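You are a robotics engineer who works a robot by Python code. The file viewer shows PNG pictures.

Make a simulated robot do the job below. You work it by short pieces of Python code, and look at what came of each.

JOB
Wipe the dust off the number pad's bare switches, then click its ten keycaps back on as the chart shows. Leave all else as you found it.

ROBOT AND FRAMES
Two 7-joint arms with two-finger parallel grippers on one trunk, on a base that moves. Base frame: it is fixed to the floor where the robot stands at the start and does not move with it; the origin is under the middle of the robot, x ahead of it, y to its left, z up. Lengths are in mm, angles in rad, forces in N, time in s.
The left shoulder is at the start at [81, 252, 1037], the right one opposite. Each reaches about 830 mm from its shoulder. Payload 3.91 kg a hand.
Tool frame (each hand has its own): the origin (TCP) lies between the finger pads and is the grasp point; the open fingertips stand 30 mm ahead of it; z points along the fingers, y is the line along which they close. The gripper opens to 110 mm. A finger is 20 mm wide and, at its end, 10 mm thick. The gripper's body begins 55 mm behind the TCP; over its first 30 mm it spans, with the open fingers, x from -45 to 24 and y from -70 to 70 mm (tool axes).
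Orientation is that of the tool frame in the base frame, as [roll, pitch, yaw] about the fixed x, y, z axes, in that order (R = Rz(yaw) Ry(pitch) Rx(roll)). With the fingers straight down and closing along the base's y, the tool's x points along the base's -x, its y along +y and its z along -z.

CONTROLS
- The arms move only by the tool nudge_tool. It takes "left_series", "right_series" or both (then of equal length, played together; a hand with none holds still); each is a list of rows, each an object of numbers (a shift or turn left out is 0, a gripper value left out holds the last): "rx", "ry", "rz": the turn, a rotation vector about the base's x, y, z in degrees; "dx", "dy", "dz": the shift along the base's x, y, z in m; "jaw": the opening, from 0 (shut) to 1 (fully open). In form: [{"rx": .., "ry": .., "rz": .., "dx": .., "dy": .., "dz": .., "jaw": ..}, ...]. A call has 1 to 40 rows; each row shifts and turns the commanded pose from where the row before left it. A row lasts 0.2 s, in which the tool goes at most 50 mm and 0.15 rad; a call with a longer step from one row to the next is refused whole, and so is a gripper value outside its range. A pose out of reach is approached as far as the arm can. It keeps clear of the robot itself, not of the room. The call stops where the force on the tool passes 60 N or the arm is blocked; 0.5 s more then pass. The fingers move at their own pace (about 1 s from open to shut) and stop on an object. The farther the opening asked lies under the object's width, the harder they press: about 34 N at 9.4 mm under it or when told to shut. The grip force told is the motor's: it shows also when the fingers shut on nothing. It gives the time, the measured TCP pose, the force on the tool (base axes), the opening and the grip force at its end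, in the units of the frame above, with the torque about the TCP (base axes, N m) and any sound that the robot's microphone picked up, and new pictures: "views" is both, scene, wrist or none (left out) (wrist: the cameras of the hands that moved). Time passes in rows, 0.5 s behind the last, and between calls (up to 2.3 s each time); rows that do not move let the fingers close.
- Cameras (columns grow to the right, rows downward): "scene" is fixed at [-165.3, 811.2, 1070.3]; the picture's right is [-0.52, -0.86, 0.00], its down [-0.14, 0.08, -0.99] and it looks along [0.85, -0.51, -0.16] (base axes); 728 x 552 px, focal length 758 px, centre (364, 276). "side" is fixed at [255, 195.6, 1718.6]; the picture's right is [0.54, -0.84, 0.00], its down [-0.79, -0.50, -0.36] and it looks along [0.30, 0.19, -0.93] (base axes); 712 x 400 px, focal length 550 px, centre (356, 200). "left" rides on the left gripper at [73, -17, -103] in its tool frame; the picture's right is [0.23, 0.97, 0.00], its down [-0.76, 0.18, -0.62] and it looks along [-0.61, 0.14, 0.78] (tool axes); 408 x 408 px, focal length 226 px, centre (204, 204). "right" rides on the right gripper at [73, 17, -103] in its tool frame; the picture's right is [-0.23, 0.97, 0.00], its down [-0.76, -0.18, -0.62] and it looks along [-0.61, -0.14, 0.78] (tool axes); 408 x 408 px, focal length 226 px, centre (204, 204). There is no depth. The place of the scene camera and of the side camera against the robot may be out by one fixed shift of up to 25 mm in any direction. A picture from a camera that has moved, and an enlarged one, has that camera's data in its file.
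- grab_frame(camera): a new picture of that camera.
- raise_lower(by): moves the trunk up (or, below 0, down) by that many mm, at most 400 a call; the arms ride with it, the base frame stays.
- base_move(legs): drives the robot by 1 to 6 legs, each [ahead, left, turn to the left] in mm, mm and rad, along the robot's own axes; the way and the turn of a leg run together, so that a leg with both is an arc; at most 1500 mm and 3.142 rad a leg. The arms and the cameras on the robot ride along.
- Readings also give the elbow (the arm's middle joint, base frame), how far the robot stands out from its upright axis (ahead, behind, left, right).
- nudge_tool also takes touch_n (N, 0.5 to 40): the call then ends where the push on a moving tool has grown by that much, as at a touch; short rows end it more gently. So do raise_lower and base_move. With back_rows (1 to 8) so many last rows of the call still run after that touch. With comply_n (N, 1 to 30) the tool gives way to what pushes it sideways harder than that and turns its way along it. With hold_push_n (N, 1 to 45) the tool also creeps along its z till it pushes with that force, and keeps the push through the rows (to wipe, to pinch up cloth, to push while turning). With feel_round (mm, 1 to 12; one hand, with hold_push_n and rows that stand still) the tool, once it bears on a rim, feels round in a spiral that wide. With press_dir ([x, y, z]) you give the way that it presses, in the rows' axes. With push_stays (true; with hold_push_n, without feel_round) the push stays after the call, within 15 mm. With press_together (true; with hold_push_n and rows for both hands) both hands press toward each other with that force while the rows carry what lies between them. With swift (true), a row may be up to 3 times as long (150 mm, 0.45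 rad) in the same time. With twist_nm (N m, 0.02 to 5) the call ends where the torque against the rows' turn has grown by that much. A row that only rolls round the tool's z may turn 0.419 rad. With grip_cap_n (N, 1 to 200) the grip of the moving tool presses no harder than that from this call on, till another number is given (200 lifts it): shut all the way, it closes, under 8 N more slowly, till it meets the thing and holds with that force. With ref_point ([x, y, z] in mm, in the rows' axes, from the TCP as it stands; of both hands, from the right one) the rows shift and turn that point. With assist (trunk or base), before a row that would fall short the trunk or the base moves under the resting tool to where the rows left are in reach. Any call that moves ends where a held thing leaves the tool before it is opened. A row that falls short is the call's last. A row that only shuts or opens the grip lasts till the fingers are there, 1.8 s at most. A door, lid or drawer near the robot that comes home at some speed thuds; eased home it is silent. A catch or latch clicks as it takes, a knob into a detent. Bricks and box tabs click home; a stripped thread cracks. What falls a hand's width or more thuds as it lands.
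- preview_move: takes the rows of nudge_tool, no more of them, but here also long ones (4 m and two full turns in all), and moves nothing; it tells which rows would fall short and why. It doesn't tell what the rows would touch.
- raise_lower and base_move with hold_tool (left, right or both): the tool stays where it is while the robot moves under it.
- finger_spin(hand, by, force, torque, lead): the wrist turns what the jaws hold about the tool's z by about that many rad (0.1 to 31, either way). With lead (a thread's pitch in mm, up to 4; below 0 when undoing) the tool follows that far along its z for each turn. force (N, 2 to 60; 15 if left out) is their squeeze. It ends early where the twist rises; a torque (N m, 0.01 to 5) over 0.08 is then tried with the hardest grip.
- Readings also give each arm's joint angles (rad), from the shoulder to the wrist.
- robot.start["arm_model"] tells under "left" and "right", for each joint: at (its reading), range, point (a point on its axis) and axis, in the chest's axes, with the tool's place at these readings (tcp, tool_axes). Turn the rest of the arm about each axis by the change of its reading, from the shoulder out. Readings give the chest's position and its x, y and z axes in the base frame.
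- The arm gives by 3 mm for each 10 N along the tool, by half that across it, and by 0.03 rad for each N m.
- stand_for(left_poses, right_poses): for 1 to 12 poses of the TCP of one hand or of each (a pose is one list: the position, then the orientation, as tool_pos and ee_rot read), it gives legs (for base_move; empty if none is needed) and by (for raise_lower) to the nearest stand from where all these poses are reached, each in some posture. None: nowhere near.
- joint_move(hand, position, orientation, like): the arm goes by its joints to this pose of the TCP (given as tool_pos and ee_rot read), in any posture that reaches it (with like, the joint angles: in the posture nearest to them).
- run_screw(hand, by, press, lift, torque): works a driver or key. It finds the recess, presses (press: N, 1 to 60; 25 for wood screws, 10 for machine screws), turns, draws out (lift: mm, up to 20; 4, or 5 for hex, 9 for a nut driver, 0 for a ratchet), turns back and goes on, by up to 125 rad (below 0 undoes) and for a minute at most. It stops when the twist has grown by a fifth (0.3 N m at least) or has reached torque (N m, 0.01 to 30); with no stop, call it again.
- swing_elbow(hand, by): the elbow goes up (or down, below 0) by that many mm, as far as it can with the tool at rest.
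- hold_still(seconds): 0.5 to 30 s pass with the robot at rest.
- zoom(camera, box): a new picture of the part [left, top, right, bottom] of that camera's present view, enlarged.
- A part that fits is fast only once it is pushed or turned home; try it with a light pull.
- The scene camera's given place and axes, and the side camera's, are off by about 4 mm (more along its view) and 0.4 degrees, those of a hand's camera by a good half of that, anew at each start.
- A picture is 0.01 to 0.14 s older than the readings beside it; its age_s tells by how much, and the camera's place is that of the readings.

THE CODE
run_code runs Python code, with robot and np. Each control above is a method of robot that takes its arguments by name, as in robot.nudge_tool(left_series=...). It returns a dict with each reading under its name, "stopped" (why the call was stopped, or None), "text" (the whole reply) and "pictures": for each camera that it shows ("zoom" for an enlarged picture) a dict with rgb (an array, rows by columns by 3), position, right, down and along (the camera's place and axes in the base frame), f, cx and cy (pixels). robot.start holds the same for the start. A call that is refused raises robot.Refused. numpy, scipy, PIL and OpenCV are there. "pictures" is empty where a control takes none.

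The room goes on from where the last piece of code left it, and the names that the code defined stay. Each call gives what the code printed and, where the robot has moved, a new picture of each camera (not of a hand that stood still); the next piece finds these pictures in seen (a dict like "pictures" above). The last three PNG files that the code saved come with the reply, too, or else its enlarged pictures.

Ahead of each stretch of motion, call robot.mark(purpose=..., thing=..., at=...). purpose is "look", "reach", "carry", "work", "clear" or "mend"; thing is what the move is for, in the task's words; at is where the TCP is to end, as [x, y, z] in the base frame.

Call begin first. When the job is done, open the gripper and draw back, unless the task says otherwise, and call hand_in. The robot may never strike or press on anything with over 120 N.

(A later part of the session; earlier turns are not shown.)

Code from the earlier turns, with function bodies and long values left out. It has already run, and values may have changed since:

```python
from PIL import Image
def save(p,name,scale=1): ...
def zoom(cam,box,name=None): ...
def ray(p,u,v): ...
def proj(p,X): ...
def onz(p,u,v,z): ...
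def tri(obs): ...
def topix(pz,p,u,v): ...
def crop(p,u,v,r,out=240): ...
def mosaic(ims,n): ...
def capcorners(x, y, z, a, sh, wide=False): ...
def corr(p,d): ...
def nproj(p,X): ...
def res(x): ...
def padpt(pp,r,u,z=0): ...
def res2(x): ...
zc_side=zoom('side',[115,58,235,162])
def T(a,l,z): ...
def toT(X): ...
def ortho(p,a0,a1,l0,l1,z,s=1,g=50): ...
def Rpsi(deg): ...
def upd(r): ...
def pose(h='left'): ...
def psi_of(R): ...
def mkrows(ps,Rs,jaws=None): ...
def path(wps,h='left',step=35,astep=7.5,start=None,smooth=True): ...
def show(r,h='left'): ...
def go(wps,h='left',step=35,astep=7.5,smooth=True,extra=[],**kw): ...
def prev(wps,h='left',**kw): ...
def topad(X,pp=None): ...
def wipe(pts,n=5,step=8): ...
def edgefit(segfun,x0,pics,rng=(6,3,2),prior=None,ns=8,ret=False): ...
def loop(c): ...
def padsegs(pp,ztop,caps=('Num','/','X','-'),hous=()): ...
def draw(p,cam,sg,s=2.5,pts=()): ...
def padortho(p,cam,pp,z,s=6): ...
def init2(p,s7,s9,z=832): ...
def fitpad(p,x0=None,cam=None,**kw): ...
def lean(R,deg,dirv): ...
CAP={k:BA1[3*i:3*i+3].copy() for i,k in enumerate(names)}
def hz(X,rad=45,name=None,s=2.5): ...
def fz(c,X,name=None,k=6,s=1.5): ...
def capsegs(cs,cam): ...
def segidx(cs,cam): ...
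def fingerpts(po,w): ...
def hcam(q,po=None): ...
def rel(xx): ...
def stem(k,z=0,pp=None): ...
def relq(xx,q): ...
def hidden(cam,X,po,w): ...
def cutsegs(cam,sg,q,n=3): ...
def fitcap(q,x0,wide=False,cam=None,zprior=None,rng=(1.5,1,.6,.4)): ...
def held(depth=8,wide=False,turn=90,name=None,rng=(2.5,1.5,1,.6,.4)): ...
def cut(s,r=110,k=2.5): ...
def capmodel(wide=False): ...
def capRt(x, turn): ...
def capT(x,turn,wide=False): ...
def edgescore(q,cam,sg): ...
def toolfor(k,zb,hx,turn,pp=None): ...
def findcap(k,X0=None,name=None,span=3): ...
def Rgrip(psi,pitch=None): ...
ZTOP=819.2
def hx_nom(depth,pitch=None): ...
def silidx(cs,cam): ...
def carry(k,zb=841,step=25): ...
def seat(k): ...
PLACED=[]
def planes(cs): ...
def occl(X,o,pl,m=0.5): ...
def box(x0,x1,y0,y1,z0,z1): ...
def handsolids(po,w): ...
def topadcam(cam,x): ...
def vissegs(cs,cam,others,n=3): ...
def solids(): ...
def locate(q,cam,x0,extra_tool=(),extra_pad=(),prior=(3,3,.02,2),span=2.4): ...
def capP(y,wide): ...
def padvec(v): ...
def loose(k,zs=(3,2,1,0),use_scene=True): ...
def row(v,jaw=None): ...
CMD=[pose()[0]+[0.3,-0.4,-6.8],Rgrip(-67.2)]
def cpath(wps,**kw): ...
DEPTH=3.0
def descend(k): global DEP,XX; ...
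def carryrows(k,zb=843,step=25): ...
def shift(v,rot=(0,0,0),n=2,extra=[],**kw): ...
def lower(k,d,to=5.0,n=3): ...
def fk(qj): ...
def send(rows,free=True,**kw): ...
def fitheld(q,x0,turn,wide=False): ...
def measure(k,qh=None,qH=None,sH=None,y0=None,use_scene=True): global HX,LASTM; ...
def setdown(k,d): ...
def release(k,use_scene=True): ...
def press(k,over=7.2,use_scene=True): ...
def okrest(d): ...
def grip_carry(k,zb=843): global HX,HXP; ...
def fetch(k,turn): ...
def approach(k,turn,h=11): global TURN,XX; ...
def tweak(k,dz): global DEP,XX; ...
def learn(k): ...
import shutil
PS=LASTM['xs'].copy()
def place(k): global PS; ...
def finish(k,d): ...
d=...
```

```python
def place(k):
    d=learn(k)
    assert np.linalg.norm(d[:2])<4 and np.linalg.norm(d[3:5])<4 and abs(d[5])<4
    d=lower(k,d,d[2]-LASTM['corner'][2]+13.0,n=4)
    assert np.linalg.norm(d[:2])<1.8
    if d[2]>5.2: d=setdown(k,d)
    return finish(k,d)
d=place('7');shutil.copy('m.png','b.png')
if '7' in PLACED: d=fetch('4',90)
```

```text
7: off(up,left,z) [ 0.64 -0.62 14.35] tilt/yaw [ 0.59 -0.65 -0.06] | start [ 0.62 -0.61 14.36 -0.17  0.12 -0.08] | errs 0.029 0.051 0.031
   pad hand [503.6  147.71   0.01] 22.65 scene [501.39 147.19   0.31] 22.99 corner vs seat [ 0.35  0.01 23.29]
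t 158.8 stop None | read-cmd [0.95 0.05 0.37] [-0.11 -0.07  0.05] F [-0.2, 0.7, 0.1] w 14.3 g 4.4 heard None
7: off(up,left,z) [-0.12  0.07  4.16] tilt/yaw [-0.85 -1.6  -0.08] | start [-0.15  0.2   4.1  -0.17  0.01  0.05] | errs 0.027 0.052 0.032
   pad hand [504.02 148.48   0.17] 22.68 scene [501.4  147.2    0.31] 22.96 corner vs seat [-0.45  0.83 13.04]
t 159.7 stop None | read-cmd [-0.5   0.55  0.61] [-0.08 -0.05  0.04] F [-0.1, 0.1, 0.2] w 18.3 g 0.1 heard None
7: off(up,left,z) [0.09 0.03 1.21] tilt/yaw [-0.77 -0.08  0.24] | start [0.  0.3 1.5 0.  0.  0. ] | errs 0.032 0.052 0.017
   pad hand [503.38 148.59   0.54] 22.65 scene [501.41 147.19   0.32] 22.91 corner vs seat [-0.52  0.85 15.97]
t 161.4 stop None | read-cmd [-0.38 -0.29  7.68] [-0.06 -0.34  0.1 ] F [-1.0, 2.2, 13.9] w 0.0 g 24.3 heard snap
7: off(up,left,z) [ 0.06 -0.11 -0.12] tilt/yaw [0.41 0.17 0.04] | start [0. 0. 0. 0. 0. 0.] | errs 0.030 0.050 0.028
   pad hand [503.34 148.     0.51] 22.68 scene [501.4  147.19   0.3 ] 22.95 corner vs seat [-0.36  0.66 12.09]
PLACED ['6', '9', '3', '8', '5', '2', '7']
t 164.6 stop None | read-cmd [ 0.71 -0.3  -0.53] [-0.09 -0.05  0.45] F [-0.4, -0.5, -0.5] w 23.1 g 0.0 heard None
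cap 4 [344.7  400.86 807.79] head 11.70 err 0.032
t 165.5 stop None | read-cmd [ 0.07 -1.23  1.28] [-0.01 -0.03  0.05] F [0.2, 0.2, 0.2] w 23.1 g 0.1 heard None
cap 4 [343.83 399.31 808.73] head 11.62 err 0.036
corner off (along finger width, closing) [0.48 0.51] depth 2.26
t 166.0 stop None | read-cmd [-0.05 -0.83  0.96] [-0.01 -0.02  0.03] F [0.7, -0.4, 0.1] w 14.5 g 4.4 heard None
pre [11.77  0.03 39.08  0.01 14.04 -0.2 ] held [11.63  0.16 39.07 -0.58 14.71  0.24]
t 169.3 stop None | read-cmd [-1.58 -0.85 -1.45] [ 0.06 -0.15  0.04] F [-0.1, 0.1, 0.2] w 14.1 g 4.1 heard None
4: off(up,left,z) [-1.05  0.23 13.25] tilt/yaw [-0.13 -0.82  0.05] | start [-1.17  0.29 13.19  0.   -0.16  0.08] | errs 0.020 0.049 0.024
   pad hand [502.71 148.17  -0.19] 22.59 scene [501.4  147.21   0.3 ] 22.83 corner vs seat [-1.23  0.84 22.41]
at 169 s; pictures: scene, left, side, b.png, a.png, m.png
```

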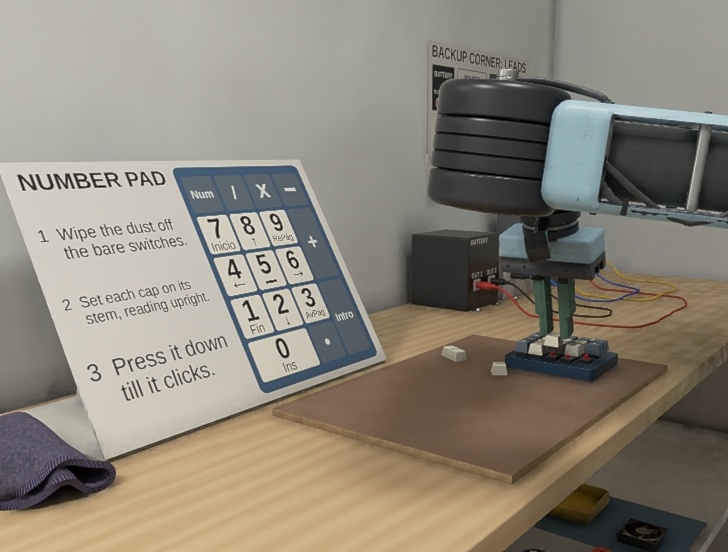

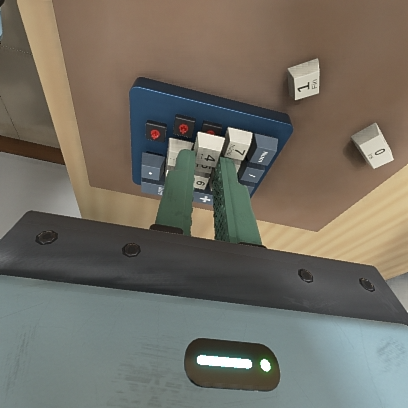

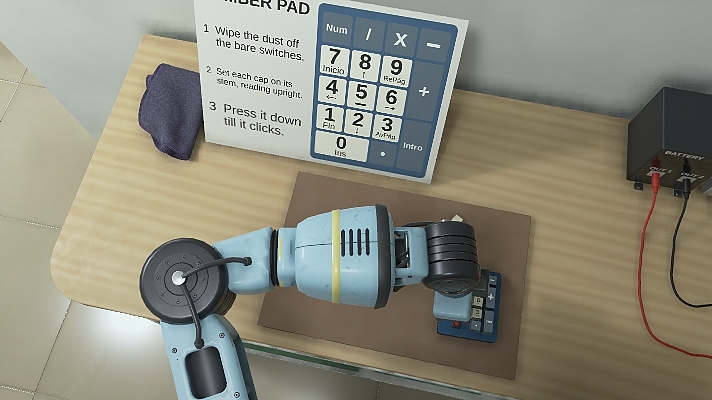

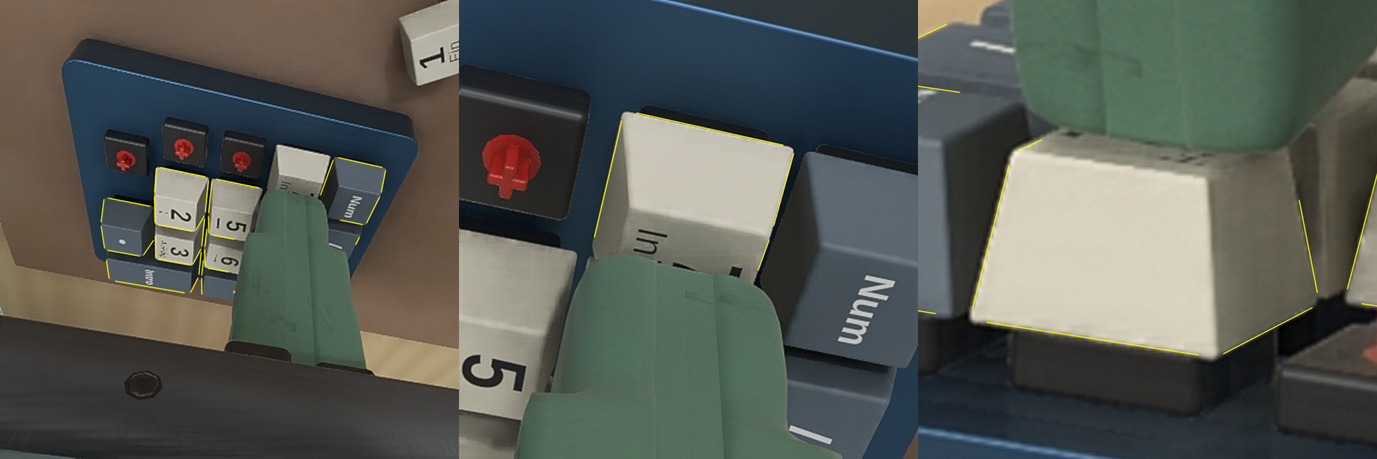

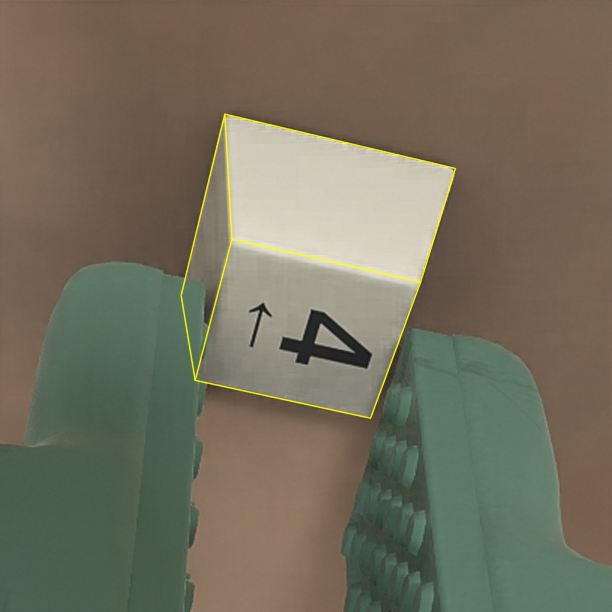

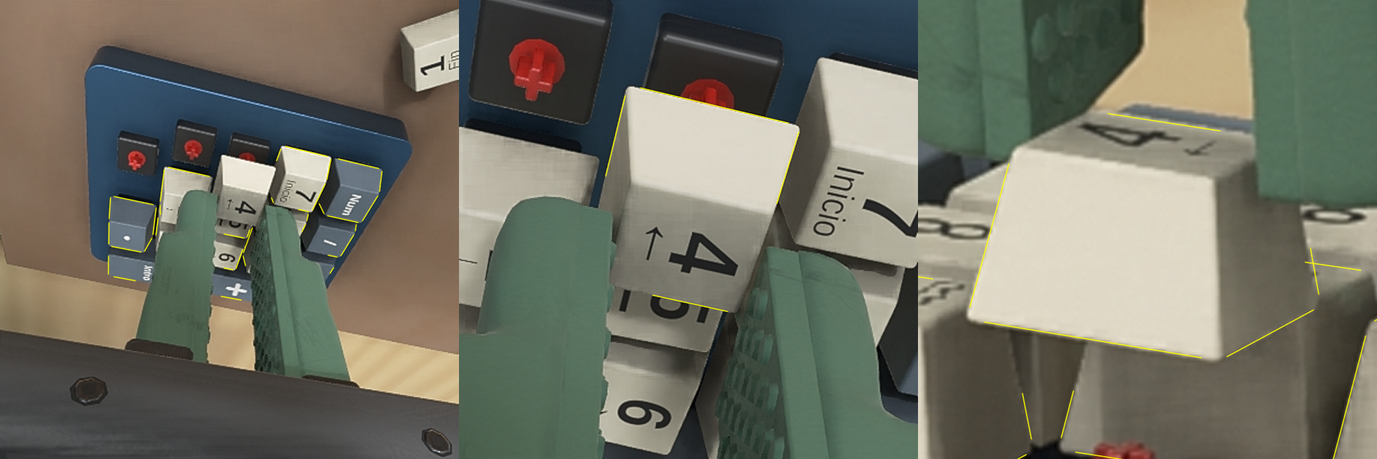

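```python
d=place('4');shutil.copy('m.png','b.png')
if '4' in PLACED:
    PITCH=-14;CORNER=np.array([-10,0,30.])
    c=CAP['1'];R=Rgrip(np.degrees(c[2]));g=np.array([c[0]+.9,c[1]+1.2,ZTOP-DEPTH])-R@CORNER
    pts=np.array([g+R@[a,b,z] for a in(-10,10) for b in(-21.5,21.5) for z in(30,22)])
    rmax=max(topad(X)[0] for X in pts);print('finger reaches r=',rmax,'(pad edge -36.5)')
    if rmax<-39.5:
        r=approach('1',0)
        if r['stopped'] is None: descend('1');fz('scene',[c[0],c[1],822],'c.png')
```

```text
4: off(up,left,z) [-1.04  0.21 13.24] tilt/yaw [-0.11 -0.84  0.05] | start [-1.05  0.23 13.26  0.   -0.16  0.08] | errs 0.021 0.050 0.019
   pad hand [502.71 148.17  -0.19] 22.59 scene [501.4  147.21   0.3 ] 22.83 corner vs seat [-1.23  0.85 22.41]
t 170.6 stop None | read-cmd [-0.33  0.86 -1.38] [ 0.05 -0.11  0.08] F [-0.8, -0.3, -1.0] w 14.1 g 3.9 heard None
4: off(up,left,z) [0.63 0.7  3.47] tilt/yaw [-0.43 -1.15  0.  ] | start [ 0.57  0.83  3.57  0.   -0.16  0.05] | errs 0.020 0.037 0.031
   pad hand [503.37 148.68  -0.22] 22.62 scene [501.4  147.22   0.29] 22.85 corner vs seat [ 0.38  1.46 12.74]
t 171.0 stop None | read-cmd [-1.23 -0.33 -1.03] [ 0.04 -0.09  0.06] F [1.0, 0.0, -0.6] w 14.1 g 4.1 heard None
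4: off(up,left,z) [-0.27 -0.03  3.08] tilt/yaw [-0.55 -0.92 -0.21] | start [-0.28  0.12  3.17  0.   -0.16  0.01] | errs 0.020 0.037 0.027
   pad hand [502.69 148.08   0.19] 22.66 scene [501.41 147.21   0.29] 22.83 corner vs seat [-0.47  0.75 12.34]
t 172.0 stop None | read-cmd [0.87 0.51 0.06] [ 0.03 -0.06  0.05] F [0.8, 0.5, -0.3] w 18.1 g 0.0 heard None
4: off(up,left,z) [ 0.1  -0.06  1.19] tilt/yaw [-0.5   0.18  0.78] | start [-0.   0.   1.2  0.   0.   0. ] | errs 0.026 0.051 0.016
   pad hand [504.26 148.96   0.42] 22.61 scene [501.42 147.2    0.3 ] 22.82 corner vs seat [ 0.    0.02 16.6 ]
t 173.6 stop None | read-cmd [-0.64 -0.62  6.2 ] [ 0.08 -0.33  0.05] F [-1.2, 1.4, 14.7] w 0.0 g 24.9 heard snap
4: off(up,left,z) [ 0.   -0.11 -0.15] tilt/yaw [0.51 0.36 0.73] | start [-0.  0.  0.  0.  0.  0.] | errs 0.023 0.037 0.015
   pad hand [503.15 147.98  -0.55] 22.65 scene [501.41 147.2    0.29] 22.80 corner vs seat [-0.01  0.05 11.96]
PLACED ['6', '9', '3', '8', '5', '2', '7', '4']
finger reaches r= -41.773873728792765 (pad edge -36.5)
t 176.5 stop None | read-cmd [ 0.85 -0.5  -0.63] [ 0.14 -0.06  0.1 ] F [0.5, -1.3, -1.1] w 23.0 g 0.1 heard None
cap 1 [527.36 224.83 808.29] head -124.87 err 0.060
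t 177.5 stop None | read-cmd [ 2.11 -0.34  0.5 ] [-0.03  0.05 -0.05] F [-0.9, -0.2, 0.5] w 23.0 g 0.1 heard None
cap 1 [528.22 224.62 808.99] head -123.91 err 0.055
corner off (along finger width, closing) [0.47 0.36] depth 2.71
at 177 s; pictures: scene, left, side, b.png, a.png, c.png
```

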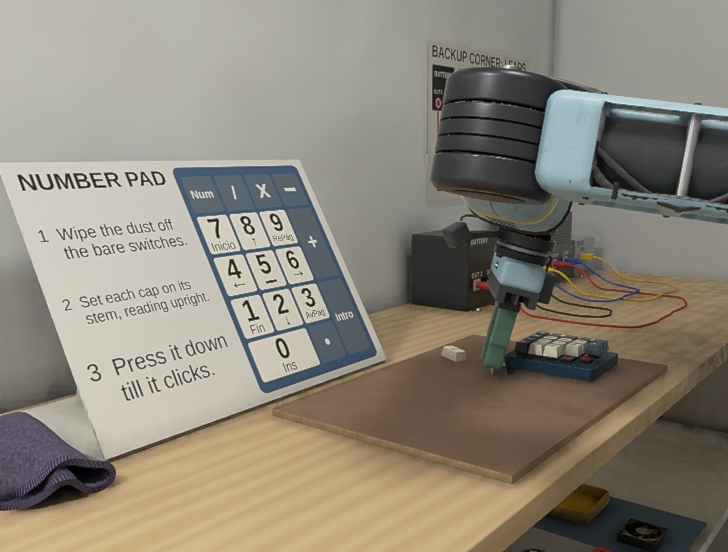

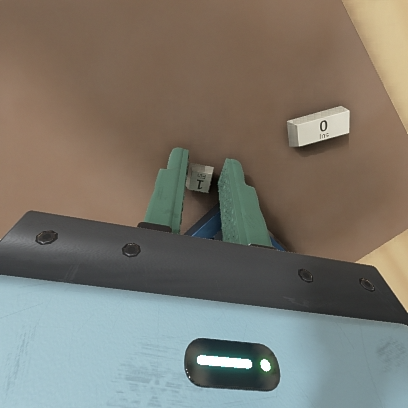

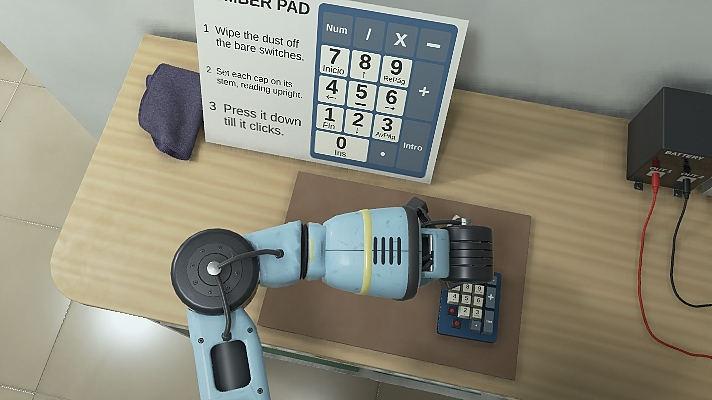

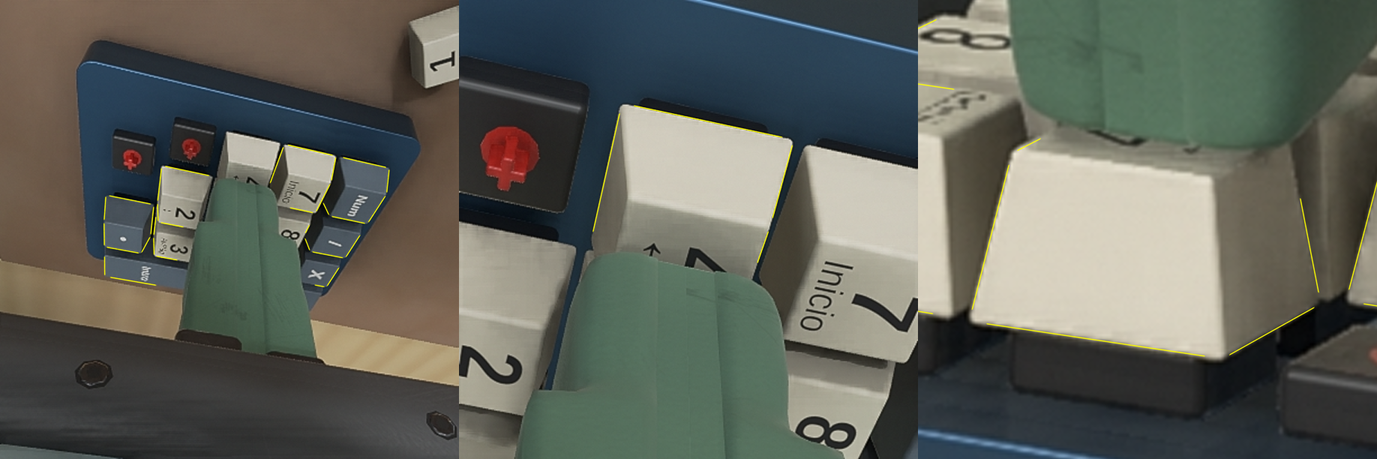

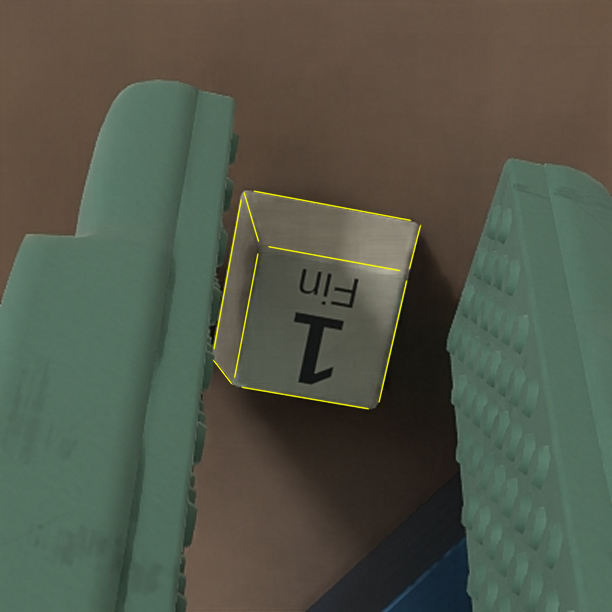

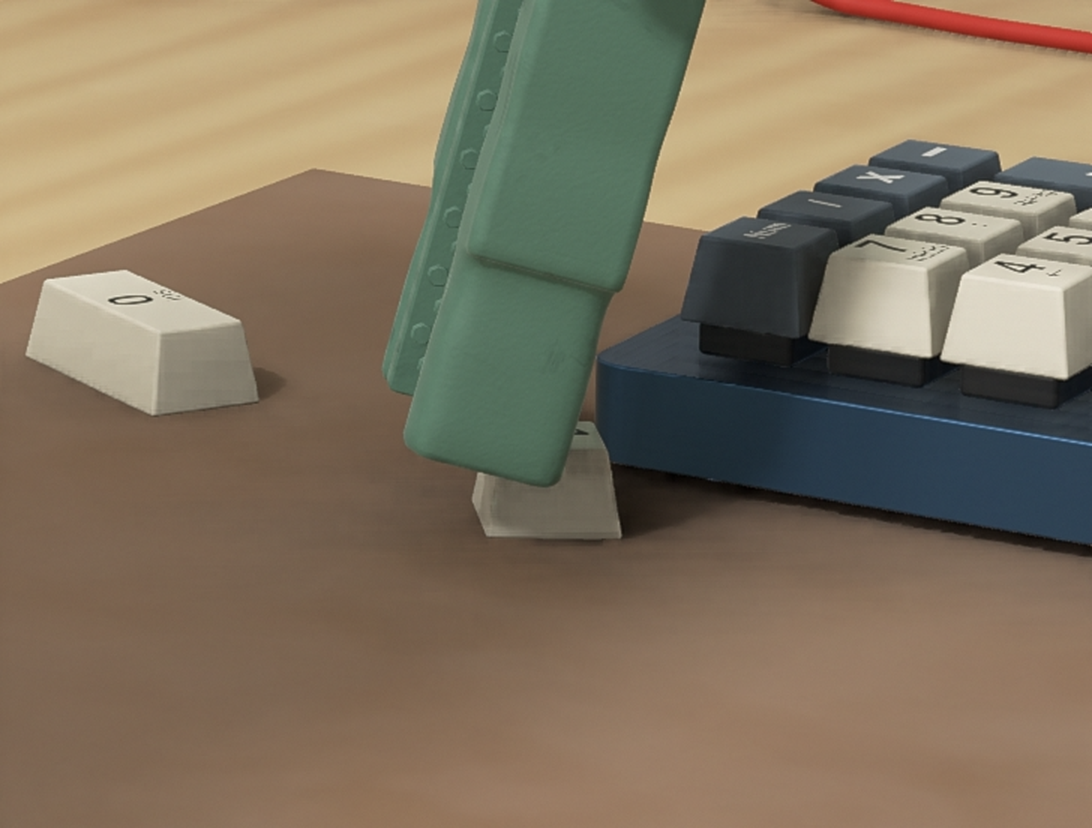

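```python
HX=hx_nom(DEP);t=robot.preview_move(left_series=carryrows('1',826)[1])['text'];print(t)
if 'every row' in t: d=grip_carry('1')
```

```text
every row is in reach
t 178.0 stop None | read-cmd [ 1.48 -0.25  0.58] [-0.02  0.04 -0.04] F [0.4, 0.2, 0.1] w 14.3 g 3.9 heard None
pre [-12.58   0.03  38.41   0.1  -13.98  -1.07] held [-12.6    0.14  38.38   0.86 -14.09  -0.72]
t 183.1 stop None | read-cmd [ 0.62  0.68 -1.  ] [-0.01  0.24 -0.35] F [0.3, 0.1, -0.1] w 14.3 g 4.4 heard None
1: off(up,left,z) [ 0.66  2.36 13.31] tilt/yaw [ 0.5   0.23 -0.28] | start [ 0.47  2.2  13.89  0.08  0.23 -0.39] | errs 0.030 0.050 0.026
   pad hand [503.88 147.26  -0.45] 22.67 scene [501.41 147.21   0.3 ] 22.79 corner vs seat [ 0.03  2.16 22.67]
at 183 s; pictures: scene, left, side, a.png, m.png
```

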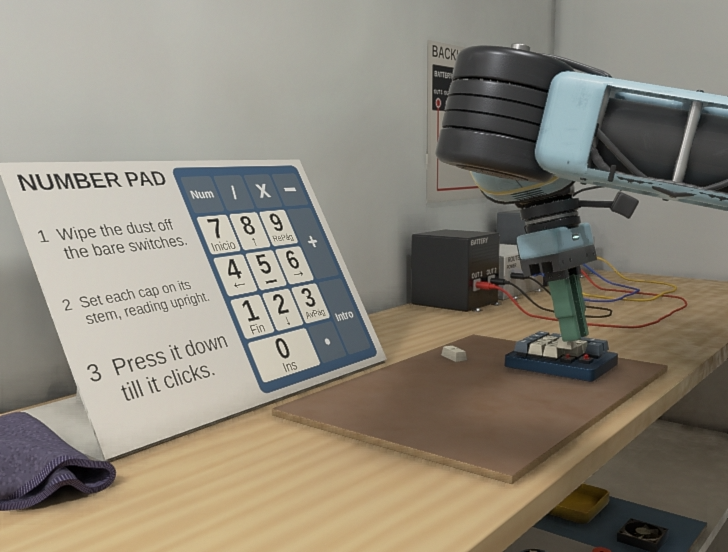

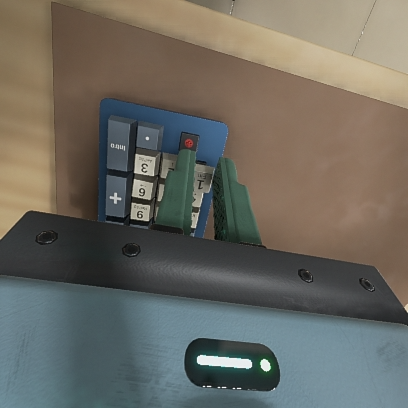

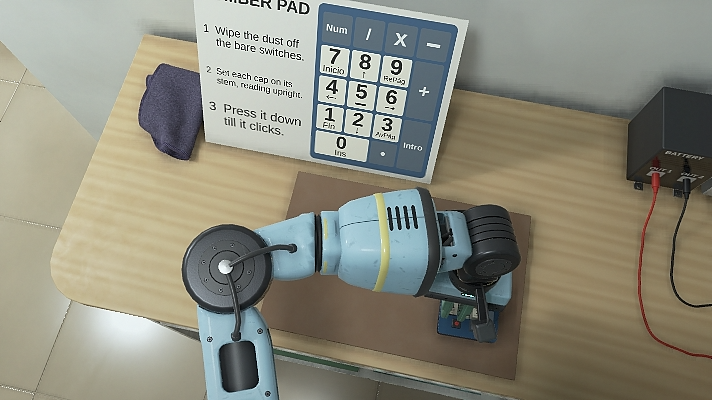

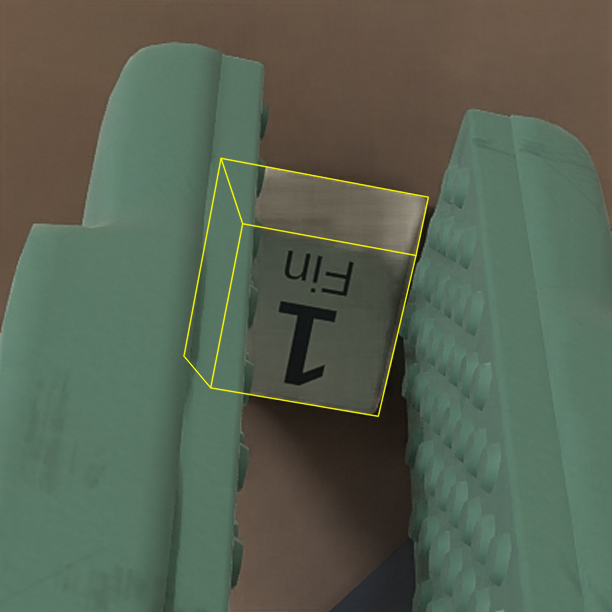

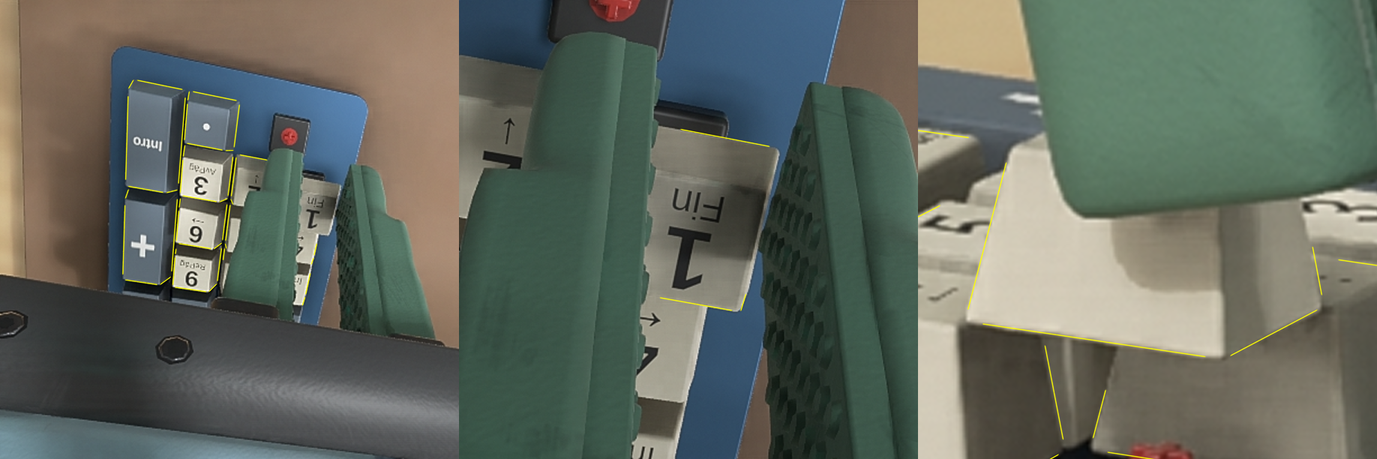

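```python
d=place('1');shutil.copy('m.png','b.png')
if '1' in PLACED:
    PITCH=14;CORNER=np.array([10,0,30.])
    d=fetch('0',90)
```

```text
1: off(up,left,z) [ 0.67  2.38 13.28] tilt/yaw [ 0.59  0.23 -0.3 ] | start [ 0.66  2.36 13.31  0.08  0.23 -0.39] | errs 0.030 0.039 0.022
   pad hand [503.88 147.26  -0.46] 22.67 scene [501.4  147.21   0.3 ] 22.79 corner vs seat [ 0.03  2.16 22.67]
t 184.2 stop None | read-cmd [-0.64  0.28  1.02] [0.04 0.2  0.05] F [-0.5, -0.2, 0.3] w 14.3 g 4.1 heard None
1: off(up,left,z) [ 0.01 -0.06  3.4 ] tilt/yaw [0.36 0.15 0.2 ] | start [-0.08 -0.05  3.46  0.14  0.23  0.06] | errs 0.029 0.051 0.017
   pad hand [502.84 147.23   1.46] 22.83 scene [501.41 147.21   0.3 ] 22.79 corner vs seat [-0.73 -0.28 12.85]
t 185.1 stop None | read-cmd [-1.07  0.63 -0.98] [-0.03  0.    0.07] F [-1.1, 0.9, -0.2] w 18.2 g 0.1 heard None
1: off(up,left,z) [0.08 0.01 1.09] tilt/yaw [0.33 0.17 0.61] | start [0.  0.  1.2 0.  0.  0. ] | errs 0.021 0.049 0.014
   pad hand [502.56 147.97   0.02] 22.91 scene [501.43 147.21   0.29] 22.77 corner vs seat [-0.54 -0.29 15.7 ]
t 186.8 stop None | read-cmd [-0.7   1.57  6.53] [ 0.05 -0.03 -0.14] F [-2.1, 2.1, 16.5] w 0.0 g 25.3 heard snap
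1: off(up,left,z) [-0.18  0.53  0.08] tilt/yaw [ 0.18 -0.3   0.61] | start [0.  0.3 0.  0.  0.  0. ] | errs 0.028 0.052 0.013
   pad hand [502.57 148.49   0.1 ] 22.63 scene [501.42 147.2    0.29] 22.79 corner vs seat [-0.3   0.13 12.02]
PLACED ['6', '9', '3', '8', '5', '2', '7', '4', '1']
t 189.0 stop None | read-cmd [ 0.82  0.95 -0.63] [-0.11 -0.14  0.14] F [-0.2, 0.1, -0.7] w 23.1 g 0.0 heard None
cap 0 [612.   226.65 807.73] head 82.33 err 0.039
t 190.0 stop None | read-cmd [ 0.07  0.33 -0.53] [-0.07  0.01  0.01] F [-0.3, 0.0, -0.2] w 23.1 g 0.0 heard None
cap 0 [612.04 226.1  807.73] head 82.38 err 0.049
corner off (along finger width, closing) [0.67 0.09] depth 3.06
t 190.6 stop None | read-cmd [-0.05  0.25  0.1 ] [-0.05  0.01  0.01] F [-0.1, 0.5, 0.2] w 14.2 g 4.3 heard None
pre [11.39  0.03 38.35 -0.11 14.04 -0.16] held [11.79  0.12 38.05 -1.03 15.38 -0.29]
t 193.5 stop None | read-cmd [-0.14 -0.01  0.93] [-0.03  0.07  0.22] F [0.4, 0.3, 0.3] w 14.2 g 4.2 heard None
0: off(up,left,z) [ 0.44  0.73 14.29] tilt/yaw [ 0.09 -0.85 -0.11] | start [ 0.26  1.13 14.93  0.    0.07  0.11] | errs 0.022 0.054 0.022
   pad hand [503.   147.7    0.45] 22.75 scene [501.4  147.21   0.32] 22.81 corner vs seat [ 0.25  1.58 23.27]
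at 193 s; pictures: scene, left, side, b.png, a.png, m.png
```

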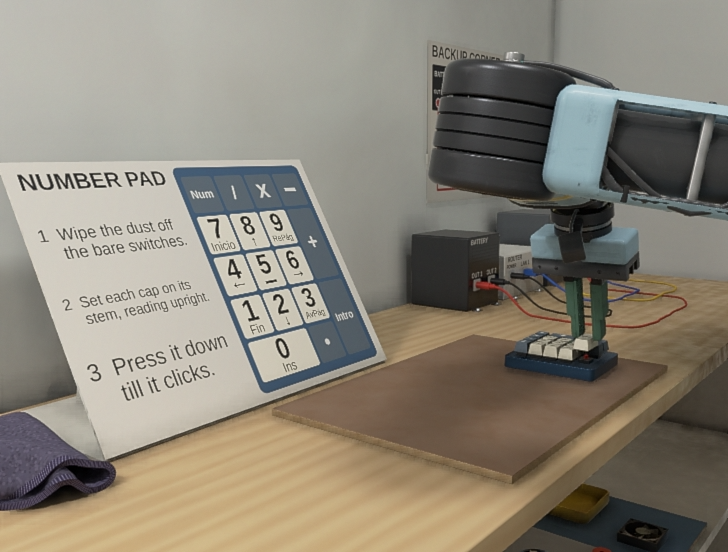

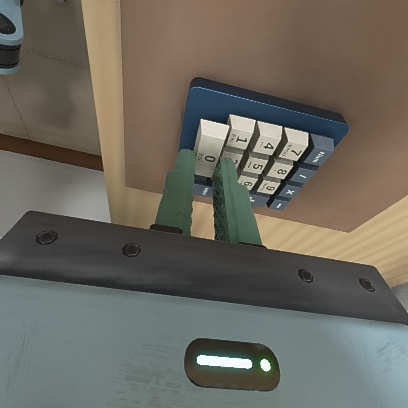

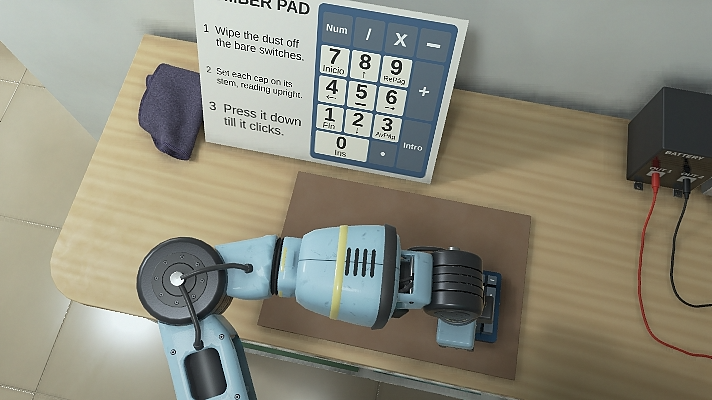

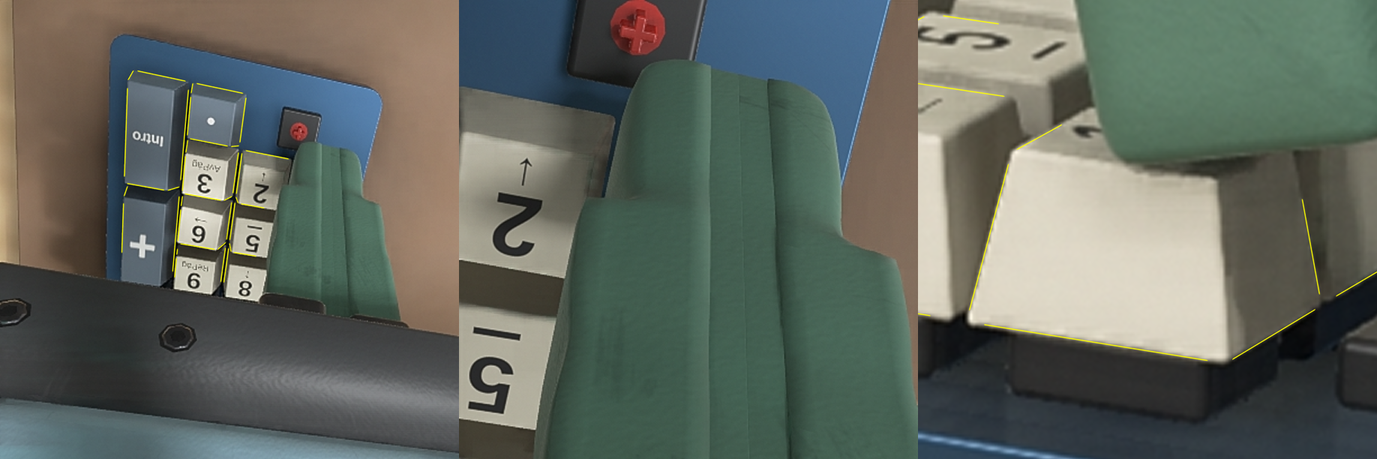

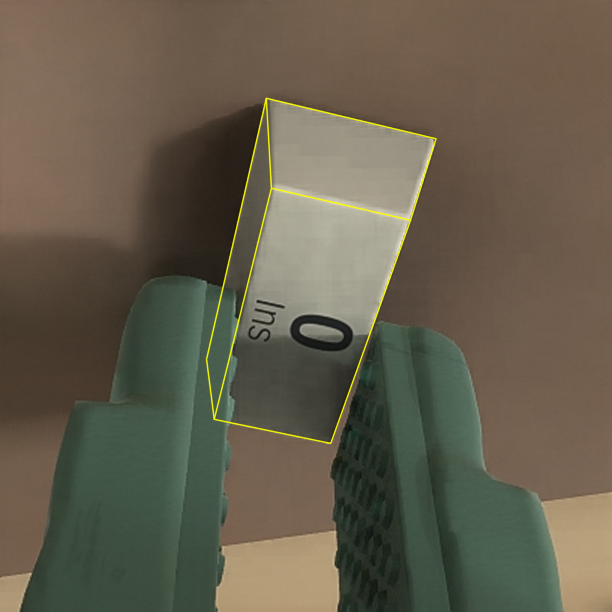

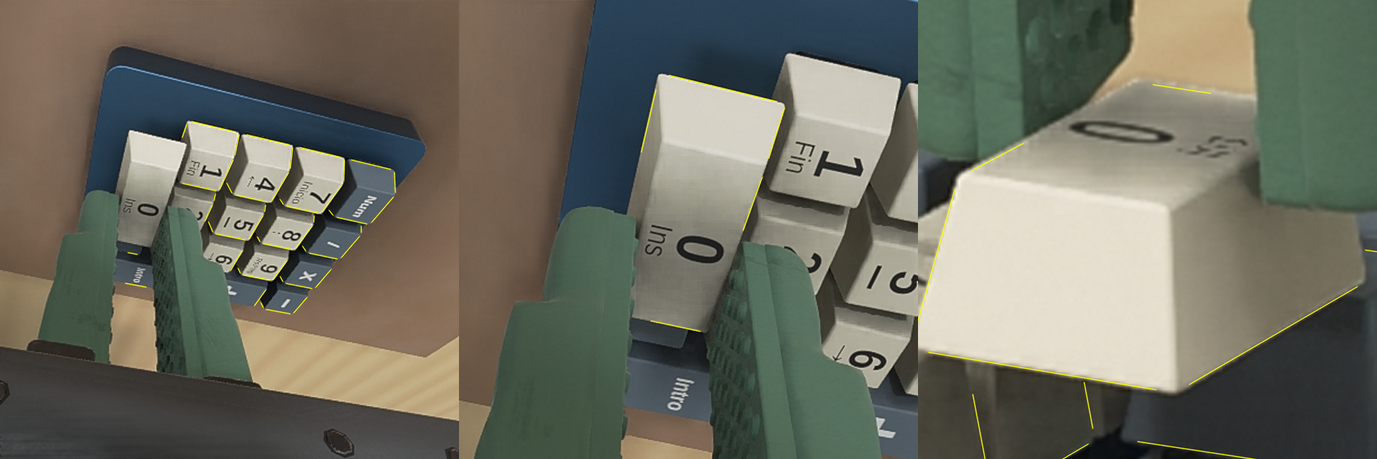

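```python
d=place('0')
```

```text
0: off(up,left,z) [ 0.47  0.71 14.26] tilt/yaw [ 0.09 -0.88 -0.06] | start [ 0.44  0.73 14.29  0.    0.07  0.11] | errs 0.023 0.056 0.016
   pad hand [503.   147.7    0.45] 22.75 scene [501.4  147.21   0.32] 22.81 corner vs seat [ 0.25  1.58 23.27]
t 194.8 stop None | read-cmd [-0.25 -0.37  0.67] [-0.04  0.1   0.21] F [-0.7, -0.5, -0.4] w 14.2 g 4.7 heard None
0: off(up,left,z) [-0.59  0.3   3.91] tilt/yaw [-0.17 -0.93 -0.35] | start [-0.5   0.25  3.78  0.    0.13  0.16] | errs 0.023 0.055 0.022
   pad hand [503.37 147.33   0.63] 22.80 scene [501.4  147.2    0.32] 22.82 corner vs seat [-0.72  1.12 12.79]
t 195.7 stop None | read-cmd [ 0.25  1.05 -0.5 ] [-0.01  0.02  0.17] F [-1.0, -0.6, 0.5] w 18.3 g 0.0 heard None
0: off(up,left,z) [ 0.06 -0.06  1.19] tilt/yaw [-0.26 -0.24  0.28] | start [0.  0.  1.2 0.  0.  0. ] | errs 0.020 0.057 0.018
   pad hand [503.58 148.73  -0.17] 22.79 scene [501.4  147.19   0.33] 22.82 corner vs seat [-0.01  0.17 15.8 ]
t 197.3 stop None | read-cmd [-1.31  0.29  6.38] [-0.1  -0.21  0.06] F [-2.8, 2.0, 16.3] w 0.2 g 24.6 heard snap
0: off(up,left,z) [-0.04 -0.02 -0.23] tilt/yaw [0.55 0.24 0.08] | start [0. 0. 0. 0. 0. 0.] | errs 0.022 0.054 0.015
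   pad hand [502.28 148.07  -0.7 ] 22.80 scene [501.41 147.2    0.32] 22.85 corner vs seat [-0.02  0.31 12.12]
PLACED ['6', '9', '3', '8', '5', '2', '7', '4', '1', '0']
at 197 s; pictures: scene, left, side, m.png
```

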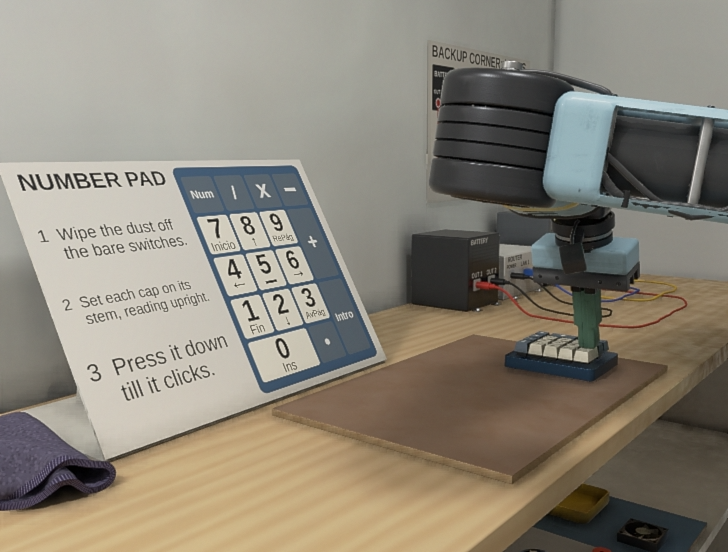

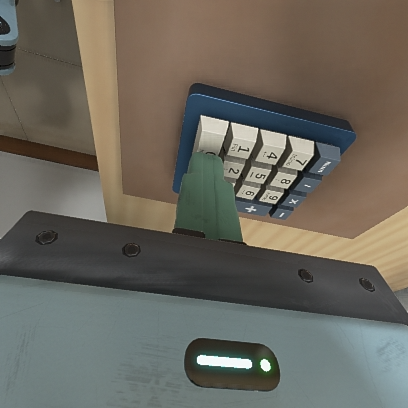

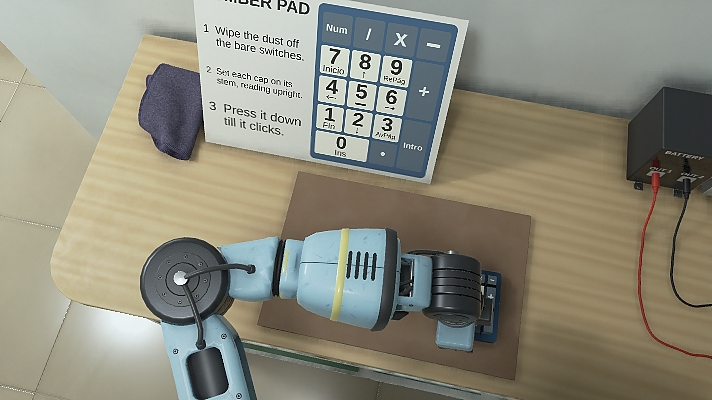

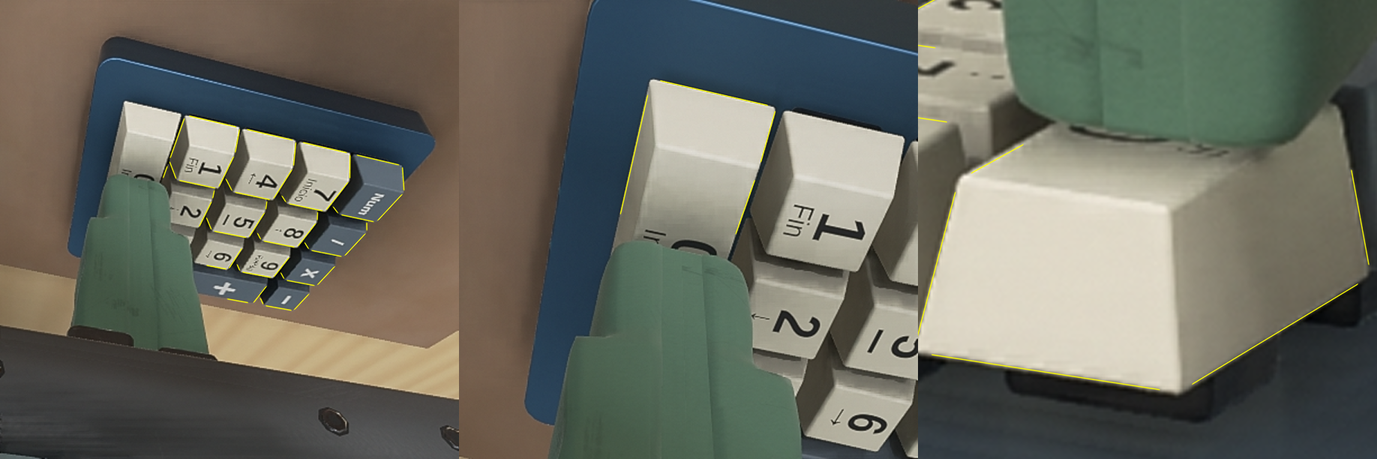

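```python
robot.mark(purpose='clear',thing='number pad',at=[425,340,985])
p=CMD[0]
r=send(cpath([(np.r_[p[:2],905],None,None),([425,340,985],Rpsi(-45),110)],step=30))
a=zoom('side',[400,260,540,348]);save(a,'a.png',2)
b=zoom('scene',[498,310,622,404]);save(b,'b.png',1.5)
c_=zoom('side',[115,58,235,162]);Image.fromarray(np.hstack([zc_side['rgb'],c_['rgb']]).astype('uint8')).save('c.png')
```

```text
t 199.8 stop None | read-cmd [-0.4  1.  -0.2] [-0.1   0.19 -0.07] F [0.2, 0.8, 0.5] w 110.0 g 0.1 heard None
at 200 s; pictures: scene, left, side, a.png, b.png, c.png
```

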